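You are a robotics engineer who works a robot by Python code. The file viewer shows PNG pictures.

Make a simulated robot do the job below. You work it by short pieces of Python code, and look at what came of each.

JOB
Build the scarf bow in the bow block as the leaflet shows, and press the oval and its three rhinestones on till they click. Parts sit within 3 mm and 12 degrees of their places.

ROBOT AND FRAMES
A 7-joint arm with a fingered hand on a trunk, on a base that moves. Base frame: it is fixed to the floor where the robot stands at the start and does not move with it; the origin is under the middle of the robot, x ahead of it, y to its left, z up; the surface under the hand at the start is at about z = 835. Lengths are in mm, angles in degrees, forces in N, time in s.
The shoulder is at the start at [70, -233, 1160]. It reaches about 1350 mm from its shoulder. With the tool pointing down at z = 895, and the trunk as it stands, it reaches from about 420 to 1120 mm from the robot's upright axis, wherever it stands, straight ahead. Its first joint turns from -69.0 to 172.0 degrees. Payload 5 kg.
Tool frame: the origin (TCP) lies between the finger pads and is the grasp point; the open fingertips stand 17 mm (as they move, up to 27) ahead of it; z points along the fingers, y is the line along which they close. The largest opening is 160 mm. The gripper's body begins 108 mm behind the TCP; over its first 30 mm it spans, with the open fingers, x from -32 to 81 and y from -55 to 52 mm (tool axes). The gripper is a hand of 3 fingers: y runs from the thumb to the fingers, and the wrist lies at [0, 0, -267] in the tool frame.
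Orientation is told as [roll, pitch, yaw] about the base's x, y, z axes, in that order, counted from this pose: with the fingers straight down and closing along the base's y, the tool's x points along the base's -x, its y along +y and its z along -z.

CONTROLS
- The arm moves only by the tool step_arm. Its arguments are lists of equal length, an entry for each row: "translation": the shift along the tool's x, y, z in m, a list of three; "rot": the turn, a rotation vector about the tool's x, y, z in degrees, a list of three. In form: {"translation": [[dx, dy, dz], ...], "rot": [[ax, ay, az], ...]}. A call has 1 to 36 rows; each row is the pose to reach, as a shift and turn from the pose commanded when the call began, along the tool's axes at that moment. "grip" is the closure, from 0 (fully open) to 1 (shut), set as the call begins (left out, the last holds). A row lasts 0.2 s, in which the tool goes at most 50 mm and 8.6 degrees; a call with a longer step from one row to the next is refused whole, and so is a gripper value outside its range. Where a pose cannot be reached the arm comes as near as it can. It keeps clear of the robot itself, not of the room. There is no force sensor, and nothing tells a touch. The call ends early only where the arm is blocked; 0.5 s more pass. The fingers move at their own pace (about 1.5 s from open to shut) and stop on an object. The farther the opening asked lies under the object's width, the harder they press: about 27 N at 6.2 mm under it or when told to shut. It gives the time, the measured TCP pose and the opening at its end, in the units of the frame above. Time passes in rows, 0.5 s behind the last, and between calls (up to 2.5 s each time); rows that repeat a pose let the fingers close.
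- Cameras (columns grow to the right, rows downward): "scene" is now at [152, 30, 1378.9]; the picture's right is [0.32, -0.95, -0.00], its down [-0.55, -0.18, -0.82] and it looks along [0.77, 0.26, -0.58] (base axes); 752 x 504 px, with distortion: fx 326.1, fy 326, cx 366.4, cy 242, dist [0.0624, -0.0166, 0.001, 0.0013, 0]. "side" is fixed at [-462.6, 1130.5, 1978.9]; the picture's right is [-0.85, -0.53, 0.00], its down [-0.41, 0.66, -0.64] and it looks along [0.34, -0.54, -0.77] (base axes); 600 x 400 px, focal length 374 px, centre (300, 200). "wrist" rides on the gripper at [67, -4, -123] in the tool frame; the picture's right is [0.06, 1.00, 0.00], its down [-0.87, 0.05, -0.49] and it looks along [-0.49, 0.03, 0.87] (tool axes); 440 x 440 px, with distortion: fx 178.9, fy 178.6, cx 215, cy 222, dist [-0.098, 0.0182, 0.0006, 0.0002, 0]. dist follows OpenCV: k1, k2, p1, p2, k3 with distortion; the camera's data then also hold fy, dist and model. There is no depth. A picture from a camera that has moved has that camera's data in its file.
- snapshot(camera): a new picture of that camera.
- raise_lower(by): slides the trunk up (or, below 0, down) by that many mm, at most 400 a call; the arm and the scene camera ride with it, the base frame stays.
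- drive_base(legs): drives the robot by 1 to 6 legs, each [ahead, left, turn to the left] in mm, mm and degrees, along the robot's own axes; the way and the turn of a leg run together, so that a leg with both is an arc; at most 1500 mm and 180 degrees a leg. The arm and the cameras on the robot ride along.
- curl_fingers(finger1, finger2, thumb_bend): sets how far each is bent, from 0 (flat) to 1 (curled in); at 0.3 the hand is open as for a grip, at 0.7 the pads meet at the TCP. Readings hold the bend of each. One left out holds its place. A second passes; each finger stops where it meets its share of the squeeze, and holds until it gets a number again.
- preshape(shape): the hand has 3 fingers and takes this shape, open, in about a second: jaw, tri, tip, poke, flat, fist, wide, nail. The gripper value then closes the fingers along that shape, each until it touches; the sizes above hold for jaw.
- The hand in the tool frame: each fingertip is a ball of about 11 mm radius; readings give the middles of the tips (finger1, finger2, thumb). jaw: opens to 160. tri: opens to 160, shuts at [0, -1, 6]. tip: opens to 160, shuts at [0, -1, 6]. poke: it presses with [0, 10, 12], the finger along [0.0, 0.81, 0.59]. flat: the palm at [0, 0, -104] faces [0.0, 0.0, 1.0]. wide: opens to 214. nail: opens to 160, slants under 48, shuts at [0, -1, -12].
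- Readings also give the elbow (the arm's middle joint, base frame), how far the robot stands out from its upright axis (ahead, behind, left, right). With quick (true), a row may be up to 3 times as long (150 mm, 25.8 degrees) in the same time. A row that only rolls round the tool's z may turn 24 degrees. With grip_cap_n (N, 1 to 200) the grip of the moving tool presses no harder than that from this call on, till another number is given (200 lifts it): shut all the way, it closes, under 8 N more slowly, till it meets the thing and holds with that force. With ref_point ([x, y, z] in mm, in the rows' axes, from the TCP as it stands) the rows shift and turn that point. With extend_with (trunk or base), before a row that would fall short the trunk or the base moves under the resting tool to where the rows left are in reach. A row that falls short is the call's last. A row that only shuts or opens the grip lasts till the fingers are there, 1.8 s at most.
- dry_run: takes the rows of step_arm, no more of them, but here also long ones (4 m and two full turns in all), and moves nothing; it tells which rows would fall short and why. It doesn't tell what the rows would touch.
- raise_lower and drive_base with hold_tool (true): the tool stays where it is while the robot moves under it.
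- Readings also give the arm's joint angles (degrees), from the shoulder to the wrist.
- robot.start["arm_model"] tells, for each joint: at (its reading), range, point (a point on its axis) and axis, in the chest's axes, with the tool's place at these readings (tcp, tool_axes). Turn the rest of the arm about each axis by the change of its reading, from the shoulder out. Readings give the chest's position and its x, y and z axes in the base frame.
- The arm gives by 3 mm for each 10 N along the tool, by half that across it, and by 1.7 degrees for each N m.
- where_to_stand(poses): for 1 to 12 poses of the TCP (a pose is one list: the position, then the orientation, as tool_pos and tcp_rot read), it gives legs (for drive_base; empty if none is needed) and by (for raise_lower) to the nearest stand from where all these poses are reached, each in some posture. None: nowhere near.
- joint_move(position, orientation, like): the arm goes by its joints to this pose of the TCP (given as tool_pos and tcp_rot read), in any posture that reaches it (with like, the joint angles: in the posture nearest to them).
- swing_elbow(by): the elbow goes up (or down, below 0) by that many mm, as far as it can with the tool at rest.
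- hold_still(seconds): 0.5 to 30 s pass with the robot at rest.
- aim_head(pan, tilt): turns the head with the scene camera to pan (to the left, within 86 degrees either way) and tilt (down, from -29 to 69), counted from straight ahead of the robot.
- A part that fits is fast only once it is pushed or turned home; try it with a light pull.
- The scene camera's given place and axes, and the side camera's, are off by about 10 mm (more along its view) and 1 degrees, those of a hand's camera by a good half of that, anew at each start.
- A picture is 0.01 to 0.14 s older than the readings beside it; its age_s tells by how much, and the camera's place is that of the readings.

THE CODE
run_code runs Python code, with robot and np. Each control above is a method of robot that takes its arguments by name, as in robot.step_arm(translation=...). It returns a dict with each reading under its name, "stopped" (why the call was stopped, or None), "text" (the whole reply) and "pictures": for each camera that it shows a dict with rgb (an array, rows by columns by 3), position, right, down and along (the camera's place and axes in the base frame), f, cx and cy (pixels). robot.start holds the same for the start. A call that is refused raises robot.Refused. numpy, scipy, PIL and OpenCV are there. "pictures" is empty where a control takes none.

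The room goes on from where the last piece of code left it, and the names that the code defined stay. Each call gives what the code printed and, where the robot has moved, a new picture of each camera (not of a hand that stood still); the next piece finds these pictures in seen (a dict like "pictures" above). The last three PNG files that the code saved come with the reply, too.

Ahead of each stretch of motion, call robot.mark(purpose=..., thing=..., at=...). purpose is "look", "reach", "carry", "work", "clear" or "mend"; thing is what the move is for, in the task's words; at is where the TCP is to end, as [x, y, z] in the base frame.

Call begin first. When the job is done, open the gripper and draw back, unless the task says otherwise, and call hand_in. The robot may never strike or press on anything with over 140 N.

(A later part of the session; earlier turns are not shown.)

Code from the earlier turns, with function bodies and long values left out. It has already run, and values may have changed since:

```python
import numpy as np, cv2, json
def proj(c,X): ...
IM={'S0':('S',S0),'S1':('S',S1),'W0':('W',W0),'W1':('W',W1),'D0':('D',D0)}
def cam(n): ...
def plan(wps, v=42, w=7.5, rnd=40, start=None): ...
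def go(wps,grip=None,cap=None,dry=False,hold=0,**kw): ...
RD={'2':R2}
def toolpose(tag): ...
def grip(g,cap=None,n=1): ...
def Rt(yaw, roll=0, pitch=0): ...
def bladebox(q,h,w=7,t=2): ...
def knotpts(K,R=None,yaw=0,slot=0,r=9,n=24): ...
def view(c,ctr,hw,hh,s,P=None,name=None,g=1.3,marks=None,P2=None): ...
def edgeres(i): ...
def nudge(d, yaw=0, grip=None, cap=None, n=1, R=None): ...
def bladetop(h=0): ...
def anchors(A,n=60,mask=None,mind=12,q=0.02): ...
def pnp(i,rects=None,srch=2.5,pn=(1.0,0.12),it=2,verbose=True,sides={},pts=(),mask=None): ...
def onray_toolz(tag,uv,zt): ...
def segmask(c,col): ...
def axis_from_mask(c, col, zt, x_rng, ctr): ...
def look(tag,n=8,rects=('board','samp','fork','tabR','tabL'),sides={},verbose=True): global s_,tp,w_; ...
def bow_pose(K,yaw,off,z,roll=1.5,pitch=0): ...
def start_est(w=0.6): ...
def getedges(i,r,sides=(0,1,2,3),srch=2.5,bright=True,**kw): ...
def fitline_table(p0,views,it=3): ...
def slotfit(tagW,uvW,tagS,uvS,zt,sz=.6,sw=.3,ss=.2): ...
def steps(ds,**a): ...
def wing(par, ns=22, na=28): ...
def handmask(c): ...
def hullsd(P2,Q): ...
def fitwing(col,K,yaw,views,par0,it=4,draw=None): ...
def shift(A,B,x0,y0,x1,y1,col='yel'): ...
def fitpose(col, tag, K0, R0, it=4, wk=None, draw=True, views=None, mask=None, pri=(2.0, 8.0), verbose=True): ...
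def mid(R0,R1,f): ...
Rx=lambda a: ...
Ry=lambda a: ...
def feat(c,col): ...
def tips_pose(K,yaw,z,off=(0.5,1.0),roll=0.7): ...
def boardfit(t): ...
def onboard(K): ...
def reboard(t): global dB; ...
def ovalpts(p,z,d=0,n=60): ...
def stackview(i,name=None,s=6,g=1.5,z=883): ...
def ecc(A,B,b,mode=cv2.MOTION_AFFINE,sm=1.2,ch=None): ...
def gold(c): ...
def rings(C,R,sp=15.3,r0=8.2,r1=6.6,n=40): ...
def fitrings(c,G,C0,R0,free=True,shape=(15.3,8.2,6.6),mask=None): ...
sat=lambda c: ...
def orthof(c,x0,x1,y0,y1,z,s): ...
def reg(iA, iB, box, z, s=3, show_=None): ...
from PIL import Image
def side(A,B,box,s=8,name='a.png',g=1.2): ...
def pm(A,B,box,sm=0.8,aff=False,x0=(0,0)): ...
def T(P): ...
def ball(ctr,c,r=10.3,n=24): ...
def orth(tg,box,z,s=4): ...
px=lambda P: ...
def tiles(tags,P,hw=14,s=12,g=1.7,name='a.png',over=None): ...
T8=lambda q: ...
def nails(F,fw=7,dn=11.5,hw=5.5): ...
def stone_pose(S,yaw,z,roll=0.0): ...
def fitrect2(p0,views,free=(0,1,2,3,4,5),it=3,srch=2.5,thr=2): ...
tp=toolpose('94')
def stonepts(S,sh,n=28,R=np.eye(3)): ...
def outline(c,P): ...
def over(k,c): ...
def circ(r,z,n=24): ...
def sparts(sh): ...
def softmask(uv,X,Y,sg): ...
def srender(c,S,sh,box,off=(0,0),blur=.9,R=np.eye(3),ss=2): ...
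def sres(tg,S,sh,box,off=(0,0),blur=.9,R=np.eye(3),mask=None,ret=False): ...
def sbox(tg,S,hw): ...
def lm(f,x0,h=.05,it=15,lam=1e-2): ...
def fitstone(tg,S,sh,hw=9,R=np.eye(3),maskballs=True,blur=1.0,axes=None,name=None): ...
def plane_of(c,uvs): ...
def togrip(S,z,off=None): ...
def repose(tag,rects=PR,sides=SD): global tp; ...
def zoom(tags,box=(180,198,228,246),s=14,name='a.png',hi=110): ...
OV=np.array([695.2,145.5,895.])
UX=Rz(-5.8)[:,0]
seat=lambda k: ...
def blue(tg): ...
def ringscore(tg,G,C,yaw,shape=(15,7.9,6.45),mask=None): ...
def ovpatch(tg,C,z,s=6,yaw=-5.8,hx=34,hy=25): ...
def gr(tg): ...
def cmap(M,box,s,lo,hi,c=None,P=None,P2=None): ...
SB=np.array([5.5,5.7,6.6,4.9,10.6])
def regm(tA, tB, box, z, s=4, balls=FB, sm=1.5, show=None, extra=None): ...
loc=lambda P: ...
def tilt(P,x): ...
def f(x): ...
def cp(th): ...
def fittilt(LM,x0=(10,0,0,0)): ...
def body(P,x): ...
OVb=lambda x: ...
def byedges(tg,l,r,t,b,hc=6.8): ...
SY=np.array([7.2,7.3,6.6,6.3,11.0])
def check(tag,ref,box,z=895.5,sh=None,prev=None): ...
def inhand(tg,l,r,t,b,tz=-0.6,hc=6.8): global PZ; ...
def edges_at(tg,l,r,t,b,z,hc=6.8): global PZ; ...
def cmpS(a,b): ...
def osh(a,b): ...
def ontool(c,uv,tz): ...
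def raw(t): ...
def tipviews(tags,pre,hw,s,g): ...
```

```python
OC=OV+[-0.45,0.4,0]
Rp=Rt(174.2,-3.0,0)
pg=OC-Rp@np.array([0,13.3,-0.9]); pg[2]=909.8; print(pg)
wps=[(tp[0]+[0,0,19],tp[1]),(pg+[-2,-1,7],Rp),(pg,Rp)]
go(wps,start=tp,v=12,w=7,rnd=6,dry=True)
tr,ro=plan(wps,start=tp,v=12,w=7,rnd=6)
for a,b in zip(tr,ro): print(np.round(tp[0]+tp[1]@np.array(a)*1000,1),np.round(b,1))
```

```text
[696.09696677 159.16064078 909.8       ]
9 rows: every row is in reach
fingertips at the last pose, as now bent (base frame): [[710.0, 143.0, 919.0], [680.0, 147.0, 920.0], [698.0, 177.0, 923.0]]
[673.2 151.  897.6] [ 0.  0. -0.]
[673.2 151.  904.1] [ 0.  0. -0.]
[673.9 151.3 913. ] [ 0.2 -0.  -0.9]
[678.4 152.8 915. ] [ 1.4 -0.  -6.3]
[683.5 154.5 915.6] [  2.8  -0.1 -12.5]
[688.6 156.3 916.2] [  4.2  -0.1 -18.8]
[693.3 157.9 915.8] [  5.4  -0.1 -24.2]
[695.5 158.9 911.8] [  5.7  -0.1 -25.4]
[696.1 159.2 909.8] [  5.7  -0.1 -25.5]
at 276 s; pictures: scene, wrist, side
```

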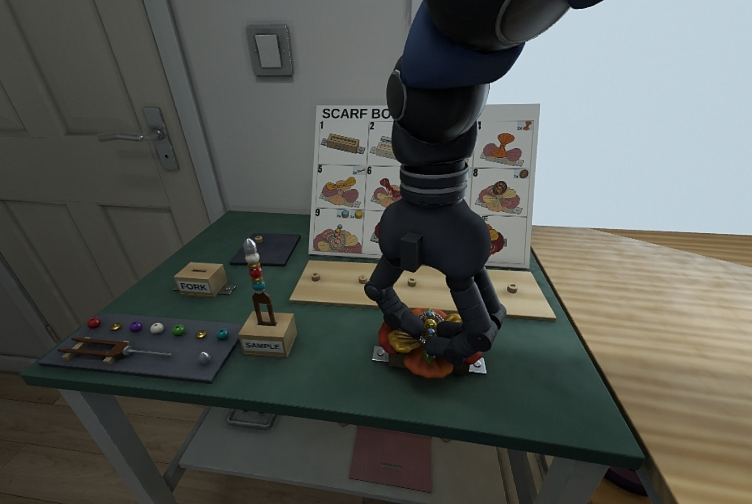

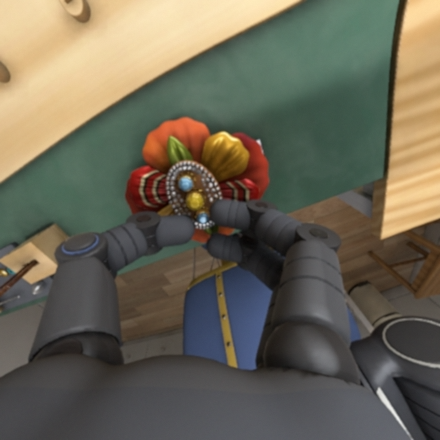

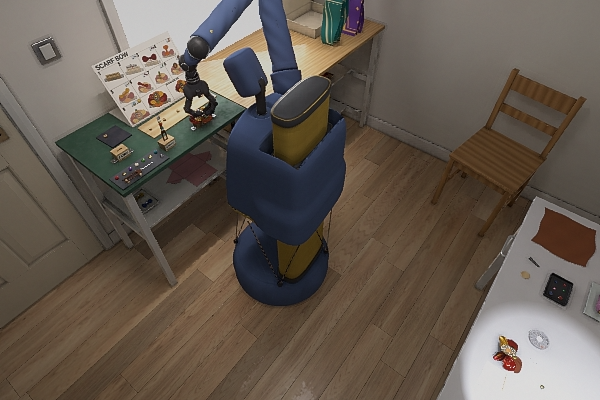

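```python
pg[2]=910.3
wps=[(tp[0]+[0,0,19],tp[1]),(pg+[-2,-1,6.5],Rp),(pg,Rp)]
robot.mark(purpose='reach',thing='blue rhinestones',at=[697.3,160.5,904.5])
r=go(wps,start=tp,v=12,w=7,rnd=6)
look('138',n=8)
def pressview(tag,F=None,C=None):
    C=OC if C is None else C
    p,R=toolpose(tag); F=np.array(RD[tag]['fingertips']) if F is None else np.array(F)
    for k,(q,kk) in enumerate(zip(F[:2],(1,-1))): print('ball',k+1,np.round(p+R@q,1),'dome top in tool',np.round(R.T@(C+15*kk*UX+[0,0,11]-p),1))
    print('yellow top in tool',np.round(R.T@(C+[0,0,11.3]-p),1))
    for pre,name,hw,s_ in(('W','a.png',40,11),('S','c.png',32,14)):
        c=cam(pre+tag)
        view(c,C+[0,0,8],hw,hw,s_,name=name,g=1.7,P=np.vstack([outline(c,C+15*k*UX+np.vstack(sparts(sh))) for k,sh in((1,SB),(0,SY),(-1,SB))]),P2=np.vstack([ball(p+R@q,c) for q in F]))
pressview('138'); print(osh('118','138'))
```

```text
9 rows
{'stopped': None, 'time_s': 278.4, 'tool_pos': [695.7, 160.4, 908.9], 'tcp_rot': [-3.2, 0.0, 174.1], 'opening': 9.2, 'shape': 'nail', 'bend': [0.72, 0.72, 0.58], 'fingertips': [[15.0, 17.2, -10.9], [-14.9, 15.1, -13.1], [0.3, -17.9, -13.3]], 'joint angles': [151.1, 28.8, -114.6, 135.2, -52.2, 40.7, -63.9], 'robot x, y, heading': [232.1, 204.1, 0.1], 'chest position': [236.8, 202.9, 958.9]}
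mount [  68.65   -5.06 -123.61] rot [0.01 0.11 0.03] scene [ 391.4  208.5 1191.9] [ 0.8805  0.0483 -0.4716]
W138 dp [0.92 1.83 1.14 0.12 0.04 0.05] cost 25.6 edges [('board', 0, 60), ('board', 1, 12), ('board', 3, 13), ('samp', 0, 17), ('samp', 1, 17), ('samp', 2, 18), ('samp', 3, 12), ('tabR', 2, 5)] pts 0
tool [695.97 160.2  909.98] [-3.2600e+00  1.0000e-01  1.7405e+02] minus reading [ 0.3 -0.2  1.1]
ball 1 [709.  140.9 919.9] dome top in tool [15.3 14.5  3.2]
ball 2 [679.5 146.  922.2] dome top in tool [-14.7  14.6   3.1]
yellow top in tool [ 0.3 14.5  2.9]
a.png origin 180 179 scale 11
c.png origin 398 290 scale 14
(array([433, 375]), array([-1.14,  0.28]), 0.0541, array([479, 365]), array([-0.16, -0.09]))
at 278 s; pictures: scene, wrist, side, a.png, c.png
```

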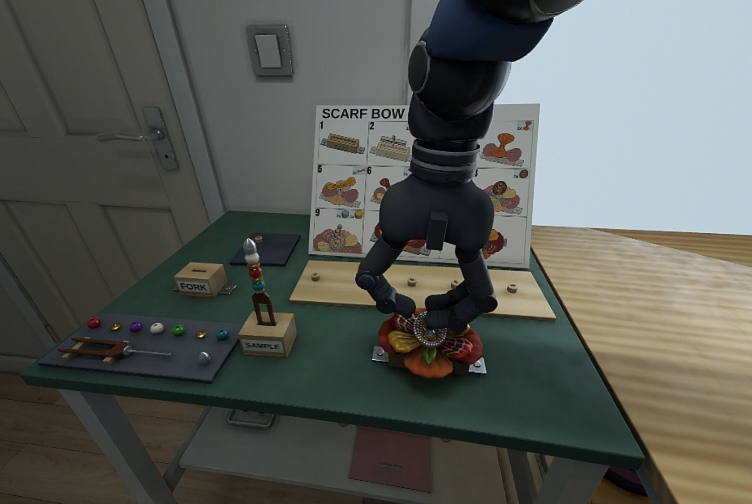

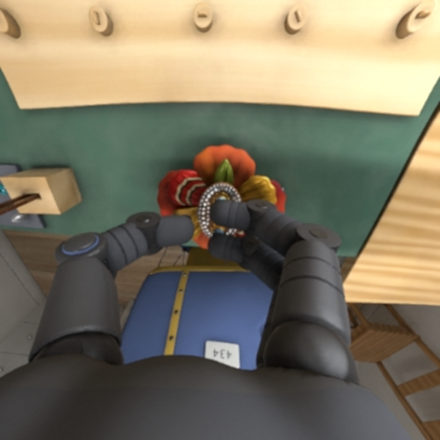

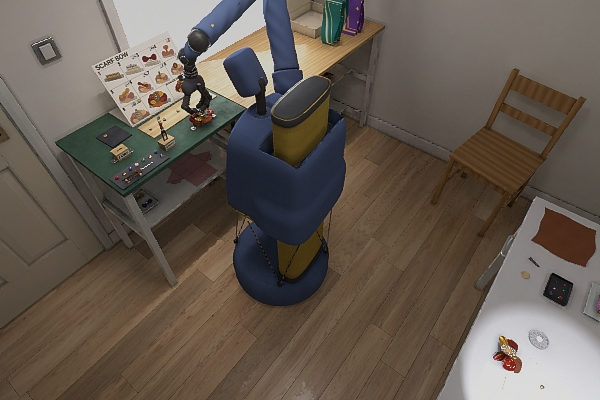

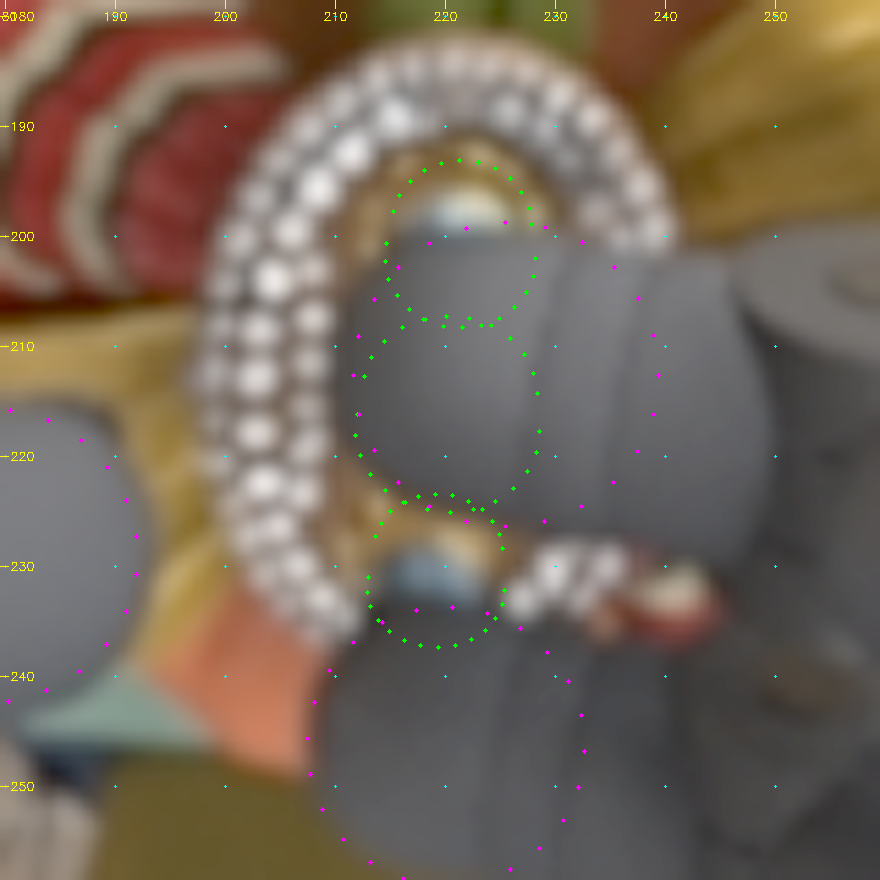

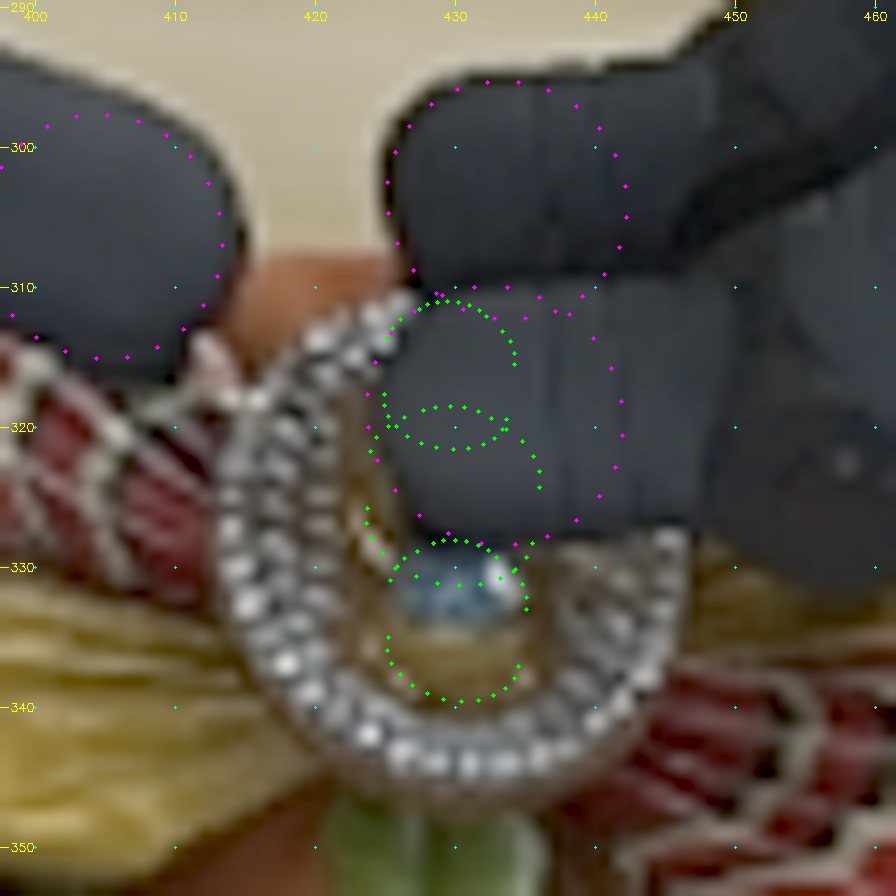

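```python
robot.mark(purpose='work',thing='blue rhinestones',at=[695.7,160.0,903.5])
r=steps([[0,-0.1,-2.5],[0,-0.2,-4.5],[0,-0.2,-5.8]],grip_cap_n=40)
look('139',n=8)
pressview('139'); print(osh('118','139'),raw('138'),raw('139'))
```

```text
{'stopped': None, 'time_s': 279.3, 'tool_pos': [696.3, 161.2, 903.0], 'tcp_rot': [-3.3, 0.0, 174.1], 'opening': 9.2, 'shape': 'nail', 'bend': [0.72, 0.72, 0.58], 'fingertips': [[15.0, 17.2, -10.9], [-14.9, 15.1, -13.1], [0.3, -17.9, -13.3]], 'joint angles': [150.7, 28.9, -114.7, 135.6, -52.2, 40.1, -63.8], 'robot x, y, heading': [232.1, 204.1, 0.1], 'chest position': [236.8, 202.9, 958.9]}
mount [  67.84   -2.5  -124.16] rot [0.04 0.13 0.02] scene [ 391.4  208.4 1191.9] [ 0.8805  0.0483 -0.4716]
W139 dp [ 1.56  1.7   0.72  0.07 -0.04  0.01] cost 34.7 edges [('board', 0, 60), ('board', 1, 9), ('board', 3, 8), ('samp', 0, 17), ('samp', 1, 17), ('samp', 2, 17), ('samp', 3, 5), ('tabR', 1, 4), ('tabR', 2, 5)] pts 0
tool [695.61 158.09 904.86] [-3.4500e+00  1.0000e-02  1.7402e+02] minus reading [-0.7 -3.1  1.9]
ball 1 [708.7 138.8 914.7] dome top in tool [15.4 12.1 -1.9]
ball 2 [679.1 143.9 917. ] dome top in tool [-14.6  12.2  -1.9]
yellow top in tool [ 0.4 12.1 -2.2]
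a.png origin 177 181 scale 11
c.png origin 398 290 scale 14
(array([433, 375]), array([-1.02,  0.17]), 0.0521, array([479, 365]), array([-0.16, -0.1 ])) [697.90998954 161.12905049 910.27331481] [697.35311561 159.47898932 904.82390254]
at 279 s; pictures: scene, wrist, side, a.png, c.png
```

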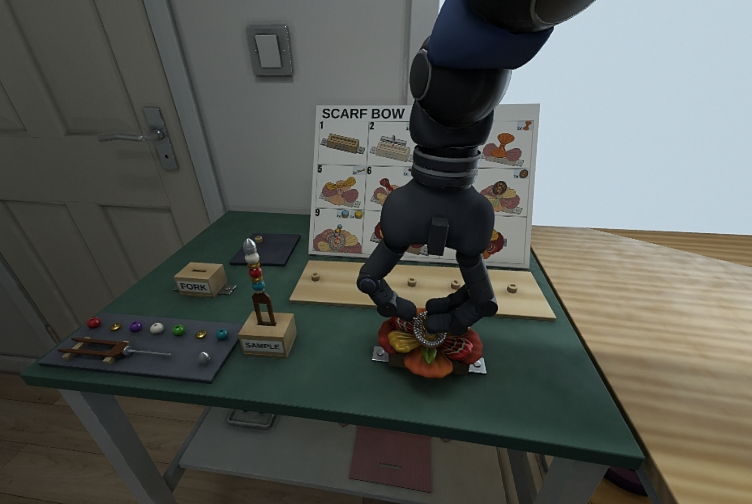

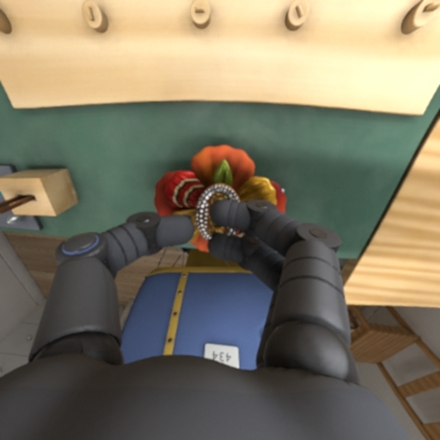

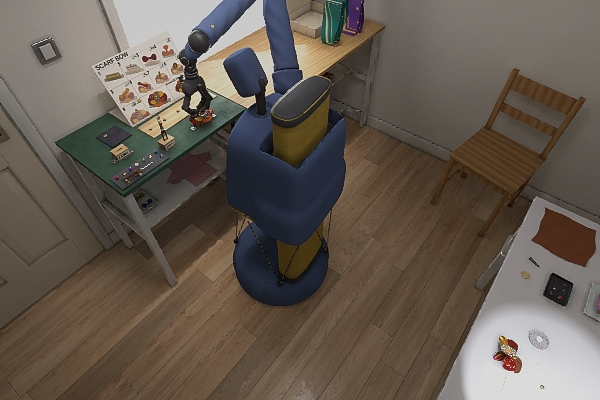

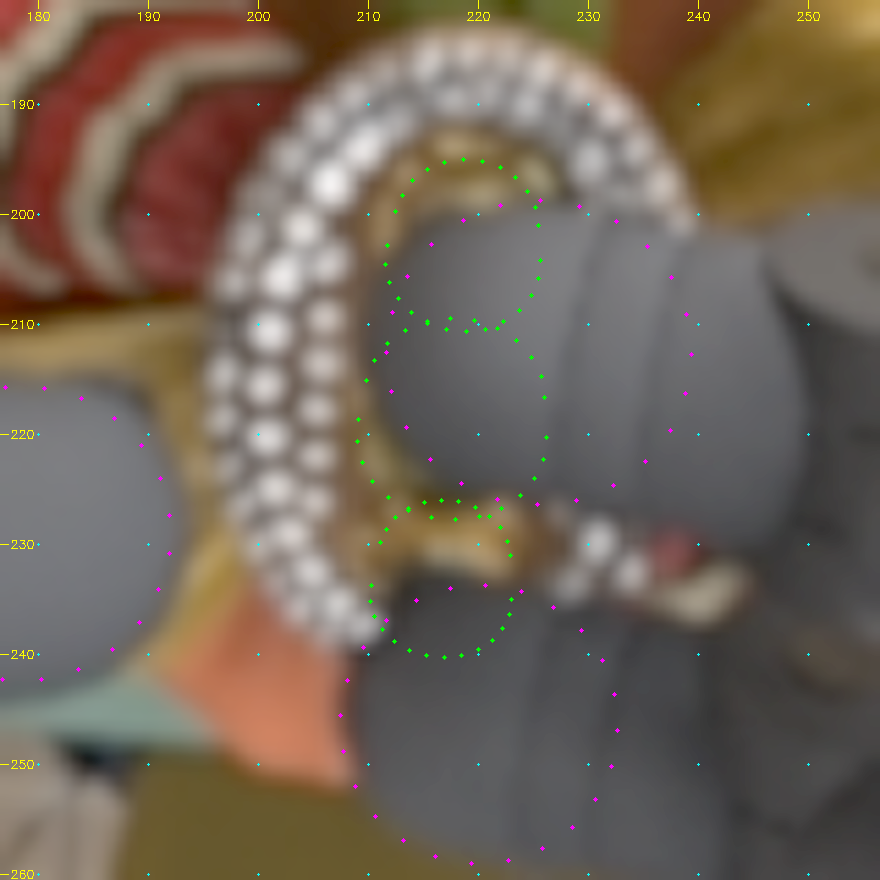

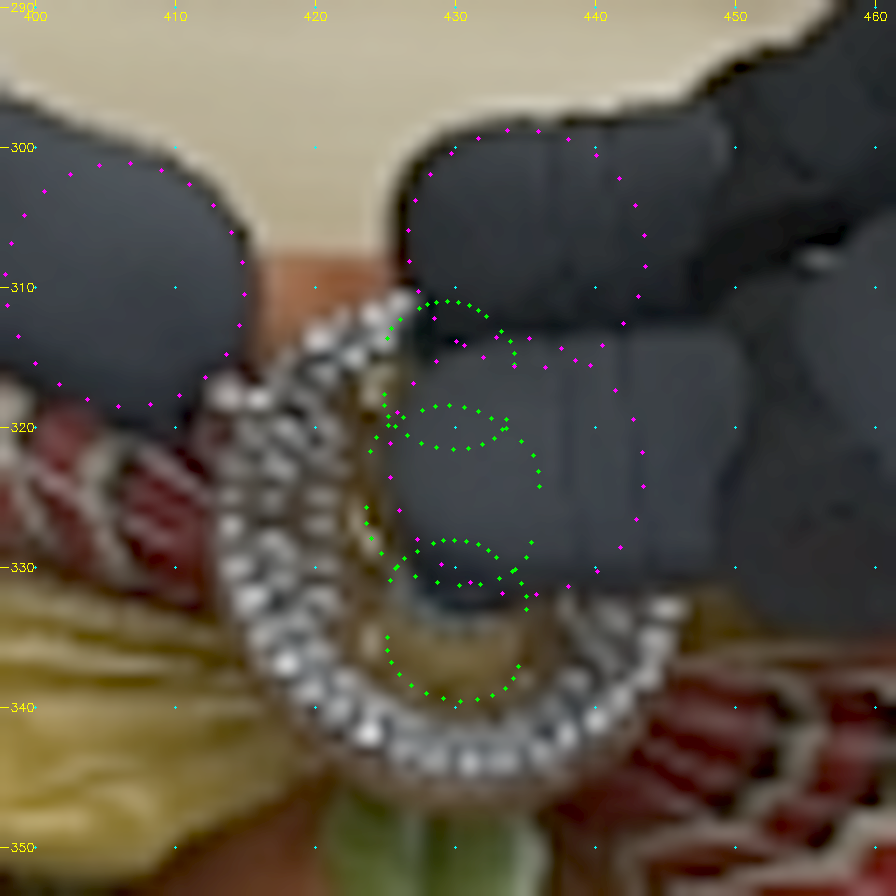

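```python
r=steps([[0,0.3,-1.7],[0,0.5,-3.5],[0,0.6,-5.0]])
look('140',n=8)
pressview('140'); print(osh('118','140'),raw('139'),raw('140'))
```

```text
{'stopped': None, 'time_s': 280.3, 'tool_pos': [698.0, 161.5, 900.8], 'tcp_rot': [-3.1, -0.1, 174.1], 'opening': 10.6, 'shape': 'nail', 'bend': [0.73, 0.73, 0.58], 'fingertips': [[14.8, 14.7, -12.3], [-14.9, 15.1, -13.1], [0.3, -17.9, -13.3]], 'joint angles': [150.4, 28.5, -114.6, 135.5, -52.2, 39.7, -63.6], 'robot x, y, heading': [232.1, 204.1, 0.1], 'chest position': [236.6, 202.9, 958.9]}
mount [  65.56   -3.56 -124.1 ] rot [-0.21  0.14  0.06] scene [ 391.1  208.5 1192. ] [ 0.8806  0.0483 -0.4714]
W140 dp [ 0.33  1.18  0.71  0.1  -0.02  0.09] cost 29.1 edges [('board', 0, 60), ('board', 1, 6), ('board', 3, 7), ('samp', 0, 18), ('samp', 1, 17), ('samp', 2, 16), ('samp', 3, 6), ('tabR', 2, 6)] pts 0
tool [696.26 160.87 902.18] [ -3.24   0.19 173.98] minus reading [-1.7 -0.6  1.4]
ball 1 [709.3 144.  913.7] dome top in tool [15.1 14.8 -4.6]
ball 2 [679.7 146.7 914.4] dome top in tool [-14.9  14.9  -4.7]
yellow top in tool [ 0.1 14.8 -5. ]
a.png origin 181 183 scale 11
c.png origin 398 290 scale 14
(array([433, 375]), array([-1.09, -0.18]), 0.0525, array([479, 365]), array([-0.2 , -0.16])) [697.35311561 159.47898932 904.82390254] [697.43280085 161.10319942 902.34372962]
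at 280 s; pictures: scene, wrist, side, a.png, c.png
```

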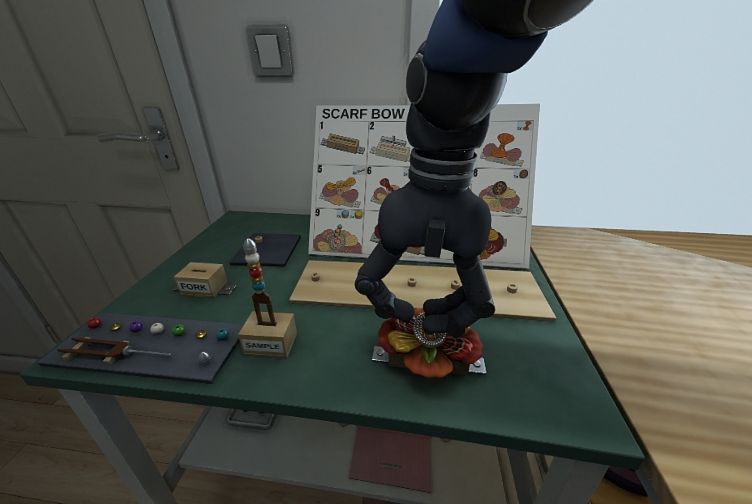

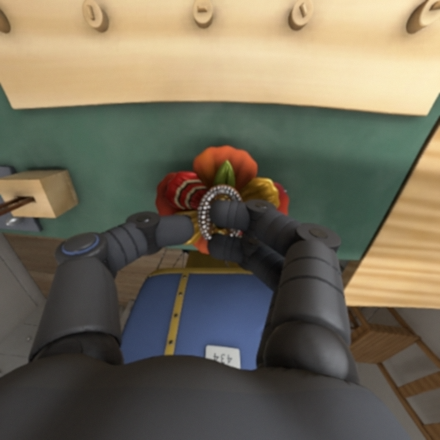

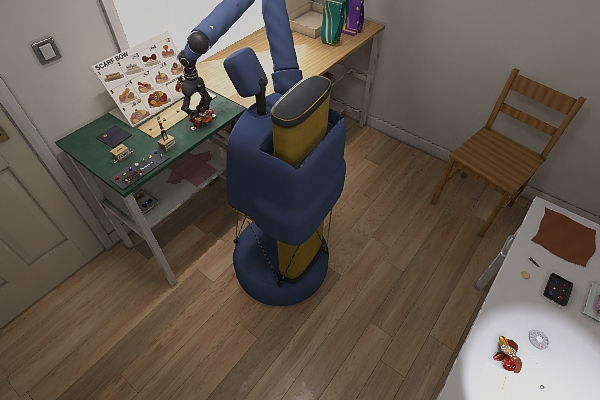

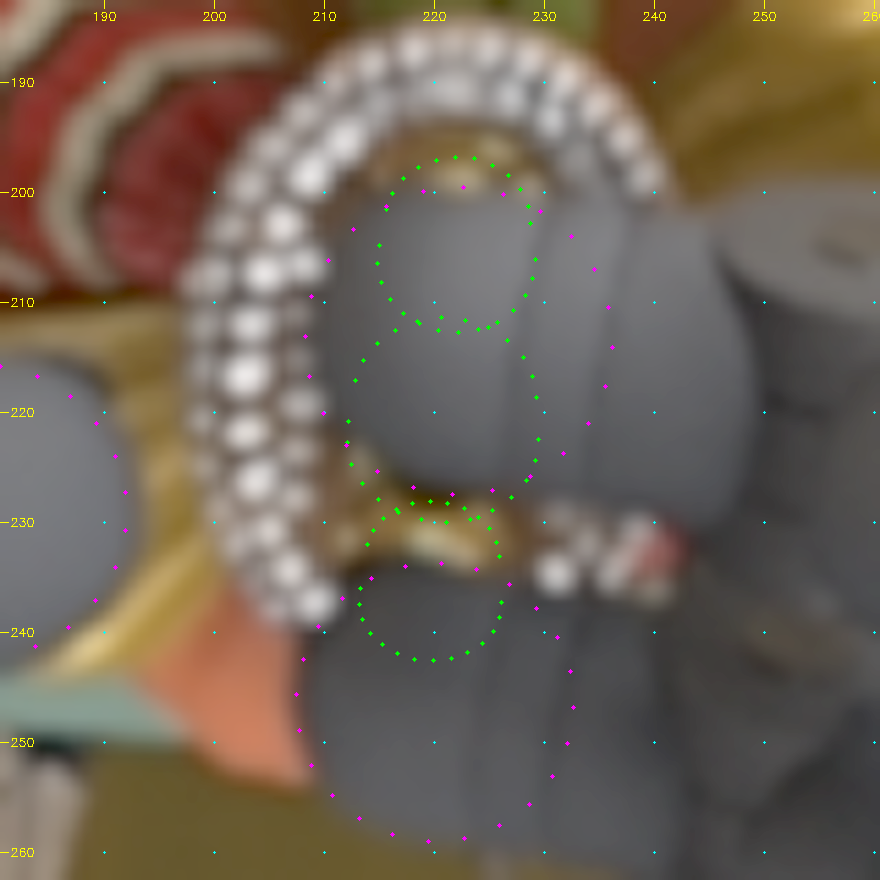

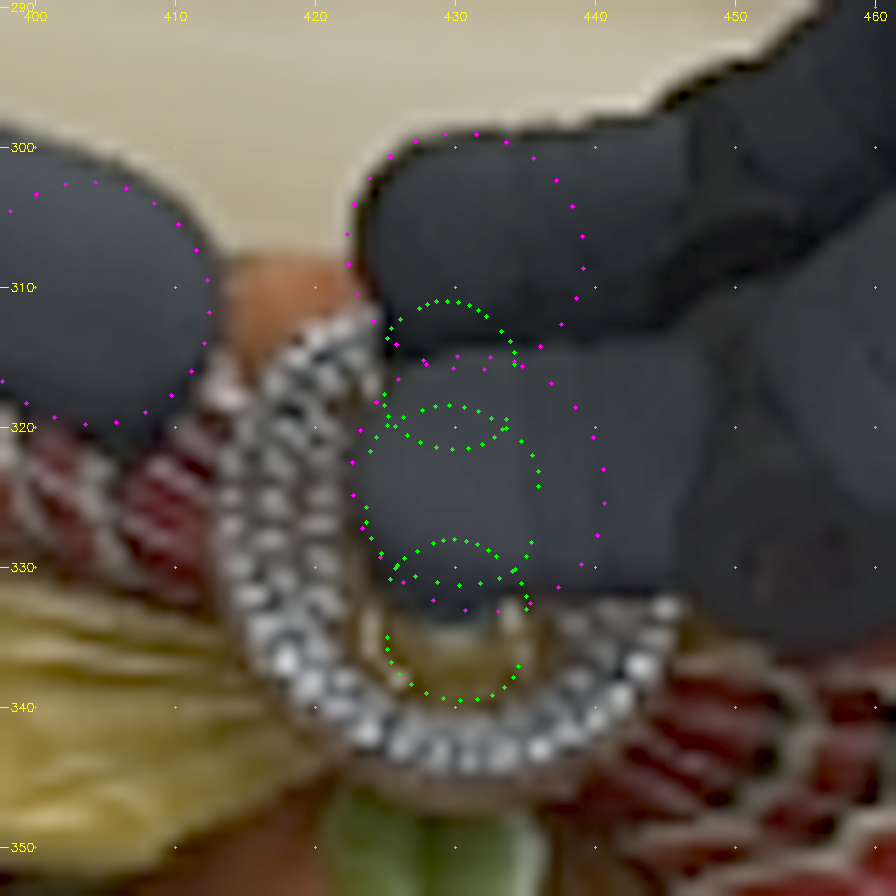

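```python
r=steps([[0,-0.3,-2.7],[0,-0.6,-5.4],[0,-0.7,-8.0]])
look('141',n=8)
pressview('141'); print(osh('118','141'),raw('140'),raw('141'))
```

```text
{'stopped': None, 'time_s': 281.4, 'tool_pos': [698.7, 161.1, 899.3], 'tcp_rot': [-2.7, -0.1, 174.1], 'opening': 11.7, 'shape': 'nail', 'bend': [0.73, 0.73, 0.58], 'fingertips': [[14.0, 13.5, -14.2], [-14.5, 13.6, -13.3], [0.3, -17.9, -13.3]], 'joint angles': [150.1, 28.2, -114.7, 135.5, -52.4, 39.5, -63.7], 'robot x, y, heading': [232.1, 204.1, 0.1], 'chest position': [235.2, 203.0, 959.7]}
mount [  65.02   -4.97 -124.52] rot [-0.16  0.13  0.11] scene [ 389.8  208.6 1192.2] [ 0.8811  0.0483 -0.4705]
W141 dp [ 1.14  0.75  0.7   0.08 -0.03  0.14] cost 28.0 edges [('board', 0, 60), ('board', 1, 6), ('board', 3, 4), ('samp', 0, 18), ('samp', 1, 18), ('samp', 2, 16), ('samp', 3, 4), ('tabR', 2, 5)] pts 0
tool [696.79 161.11 900.99] [-2.8400e+00  1.3000e-01  1.7398e+02] minus reading [-1.9  0.   1.7]
ball 1 [709.2 145.5 914.5] dome top in tool [14.6 15.  -5.7]
ball 2 [680.9 148.5 913.6] dome top in tool [-15.4  15.1  -5.8]
yellow top in tool [-0.4 15.1 -6.1]
a.png origin 181 185 scale 11
c.png origin 398 290 scale 14
(array([433, 375]), array([-1.02,  0.29]), 0.0546, array([479, 365]), array([-0.17, -0.15])) [697.43280085 161.10319942 902.34372962] [697.65561639 162.12816254 901.37409605]
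at 282 s; pictures: scene, wrist, side, a.png, c.png
```

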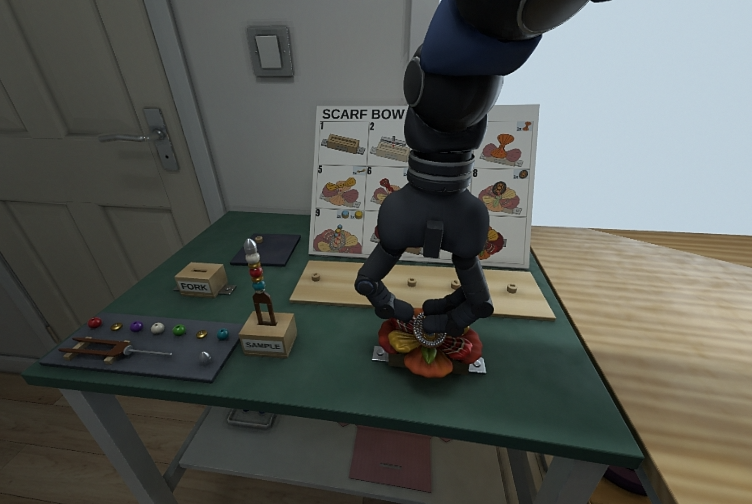

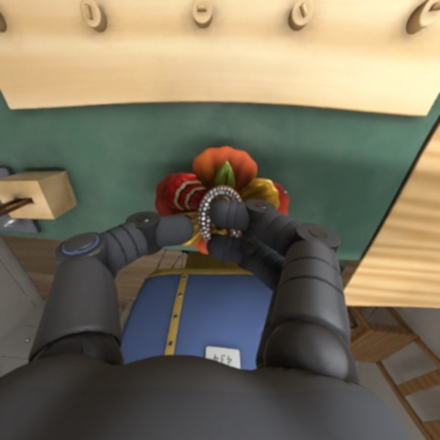

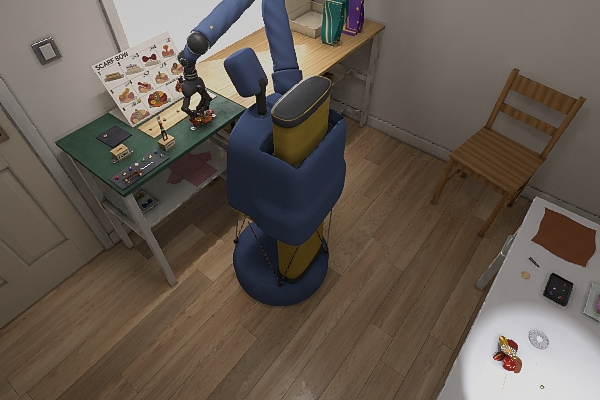

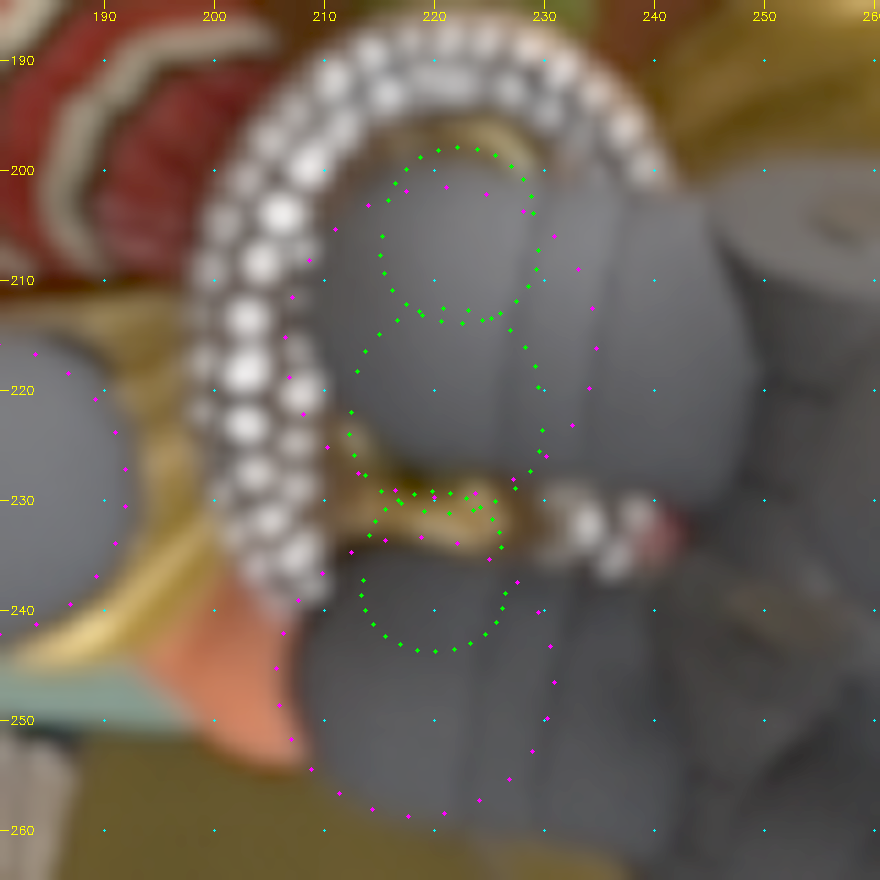

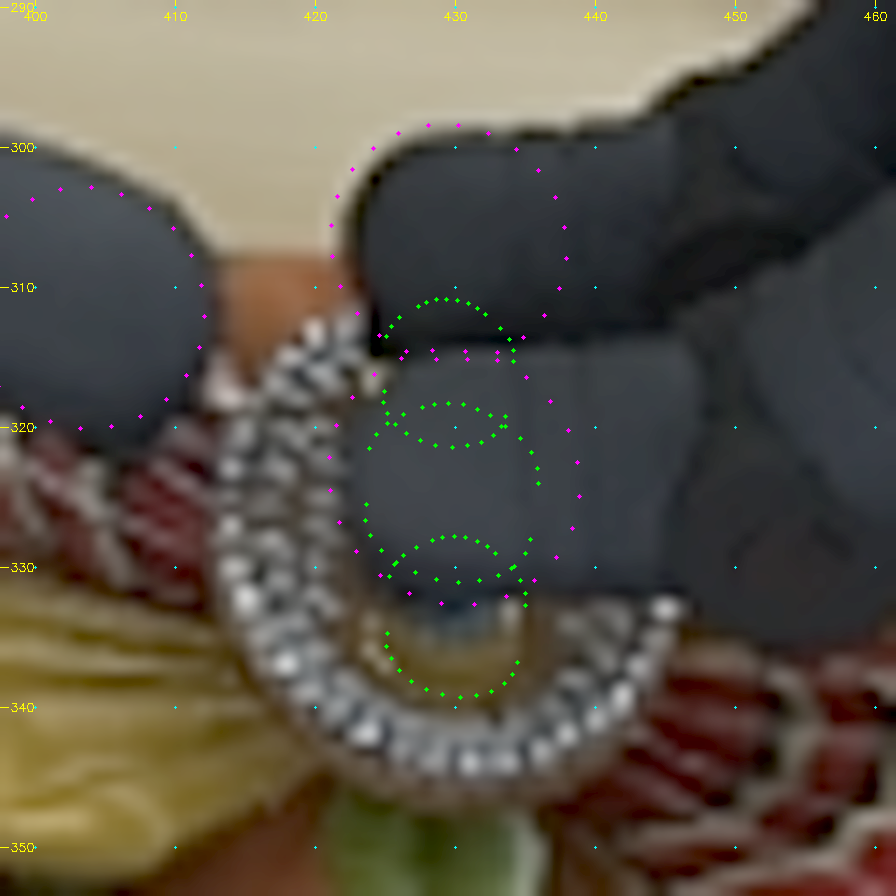

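```python
def sidecut(tags,k,name,hw=11,z0=888,z1=912,s=22,g=170,xoff=-5.7):
    # the scene picture laid on an upright plane through the stone's near face
    ims=[]; prof=[]
    for t in tags:
        c=cam('S'+t); ys=np.linspace(hw,-hw,2*hw*s); zs=np.linspace(z1,z0,(z1-z0)*s)
        C=OC+15*k*UX+xoff*UX; UY=np.array([-UX[1],UX[0],0])
        X=C[None,None,:]*[1,1,0]+ys[None,:,None]*UY+zs[:,None,None]*np.array([0,0,1.])
        uv=proj(c,X).astype(np.float32); f=cv2.remap(c['f32'].astype(np.float32),uv[...,0],uv[...,1],cv2.INTER_CUBIC)
        prof.append(f[:,(hw-2)*s:(hw+2)*s].mean(1))
        im=(np.clip((f-5)/g,0,1)**(1/1.4)*255).astype(np.uint8)
        for z in range(z0,z1,2): cv2.line(im,(0,int((z1-z)*s)),(20,int((z1-z)*s)),(255,255,0),1); cv2.putText(im,str(z),(22,int((z1-z)*s)+4),0,.4,(255,255,0),1)
        cv2.putText(im,t,(200,16),0,.6,(0,255,255),1); ims.append(im)
    Image.fromarray(np.hstack(ims)).save(name); return zs,prof
zs,prof=sidecut(['138','139','140','141'],-1,'a.png',z0=882,hw=10)
for pr in prof:
    b=np.log(pr[:,2]+8)-np.log(pr[:,0]+8); print(np.round(b[::22][4:24],2))
```

```text
[ 0.47  0.46  0.44  0.27  0.   -0.22 -0.45 -0.73 -0.88 -0.9  -0.98 -0.97
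 -0.93 -1.02 -0.68 -0.31 -0.09  0.01  0.07  0.07]
[ 0.2   0.17  0.21  0.05 -0.1  -0.33 -0.62 -0.72 -0.79 -0.87 -1.   -1.08
 -1.05 -0.92 -0.57 -0.3  -0.09  0.01  0.06  0.06]
[ 0.24  0.24  0.26  0.17 -0.01 -0.15 -0.3  -0.5  -0.77 -1.06 -1.22 -1.1
 -0.88 -0.8  -0.43 -0.19 -0.06  0.02  0.07  0.07]
[ 0.29  0.33  0.36  0.33  0.25  0.08 -0.15 -0.39 -0.63 -0.76 -1.01 -1.15
 -0.92 -0.81 -0.68 -0.33 -0.11 -0.02  0.05  0.06]
at 282 s; pictures: a.png
```

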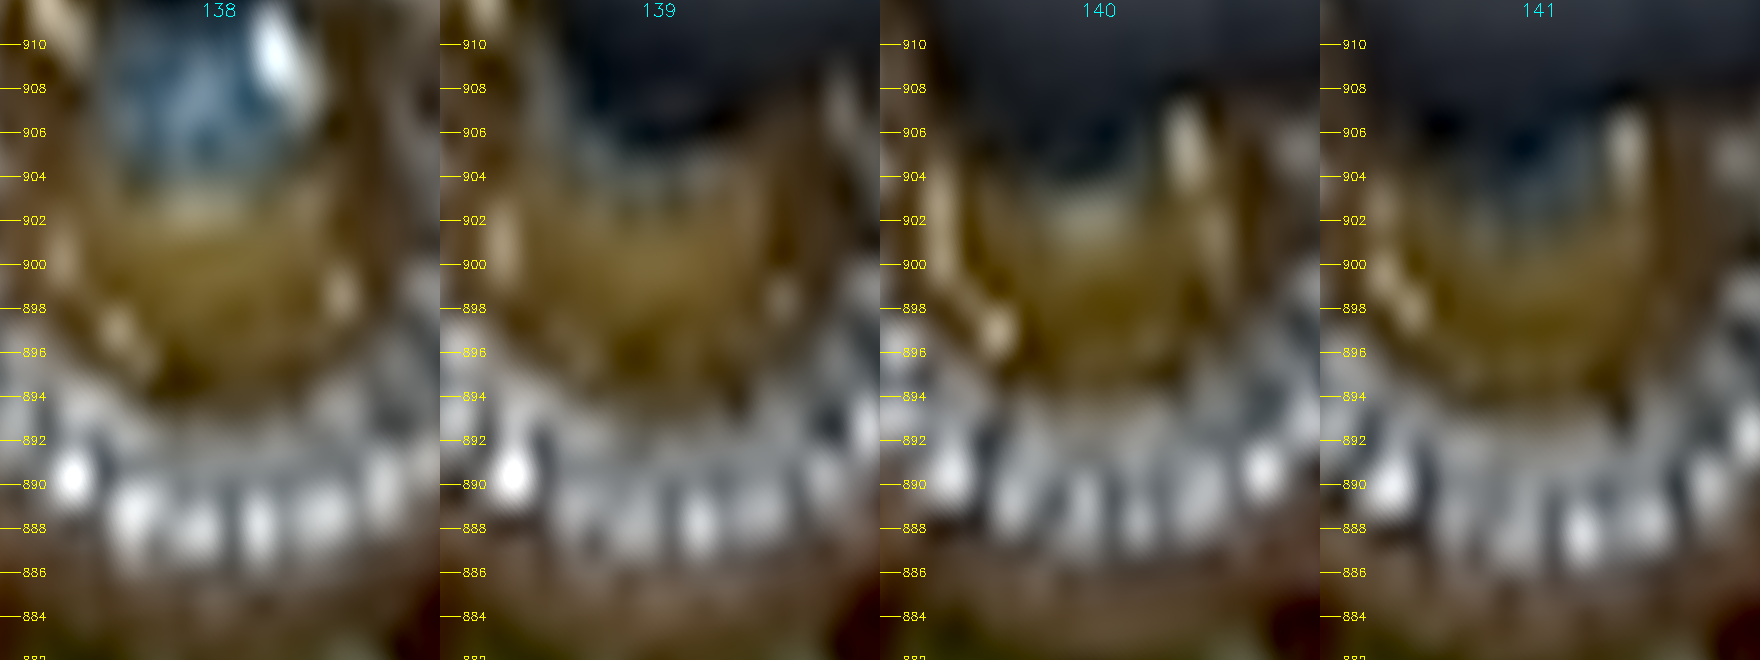

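```python
r=steps([[0,-0.3,-2.0],[0,-0.5,-3.3]])
look('142',n=4)
print(osh('118','142'),raw('141'),raw('142'))
zs,prof=sidecut(['138','141','142'],-1,'b.png',z0=882,hw=10)
pressview('142')
```

```text
{'stopped': None, 'time_s': 282.9, 'tool_pos': [698.0, 161.3, 899.0], 'tcp_rot': [-2.6, -0.1, 174.2], 'opening': 9.7, 'shape': 'nail', 'bend': [0.73, 0.73, 0.58], 'fingertips': [[15.1, 13.9, -13.7], [-15.7, 14.0, -12.9], [0.3, -17.9, -13.3]], 'joint angles': [150.1, 28.2, -114.6, 135.4, -52.6, 39.6, -63.8], 'robot x, y, heading': [232.2, 204.1, 0.1], 'chest position': [234.9, 203.3, 959.6]}
mount [  65.82   -3.74 -125.07] rot [-0.31  0.22 -0.1 ] scene [ 389.6  208.8 1192.3] [ 0.8812  0.0482 -0.4703]
W142 dp [ 0.97  0.82  1.38 -0.09  0.02  0.05] cost 31.7 edges [('board', 0, 60), ('board', 1, 7), ('samp', 0, 18), ('samp', 1, 18), ('samp', 2, 15), ('tabR', 2, 4)] pts 0
tool [696.32 160.27 900.66] [-2.7100e+00  1.0000e-01  1.7396e+02] minus reading [-1.7 -1.   1.7]
(array([433, 375]), array([-0.94,  0.7 ]), 0.0556, array([479, 365]), array([-0.13, -0.12])) [697.65561639 162.12816254 901.37409605] [697.94609701 161.19684909 901.40913836]
ball 1 [709.8 144.2 913.7] dome top in tool [15.  14.1 -6. ]
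ball 2 [679.1 147.4 912.9] dome top in tool [-15.   14.2  -6. ]
yellow top in tool [-0.  14.2 -6.3]
a.png origin 180 184 scale 11
c.png origin 398 290 scale 14
at 283 s; pictures: scene, wrist, side, b.png, a.png, c.png
```

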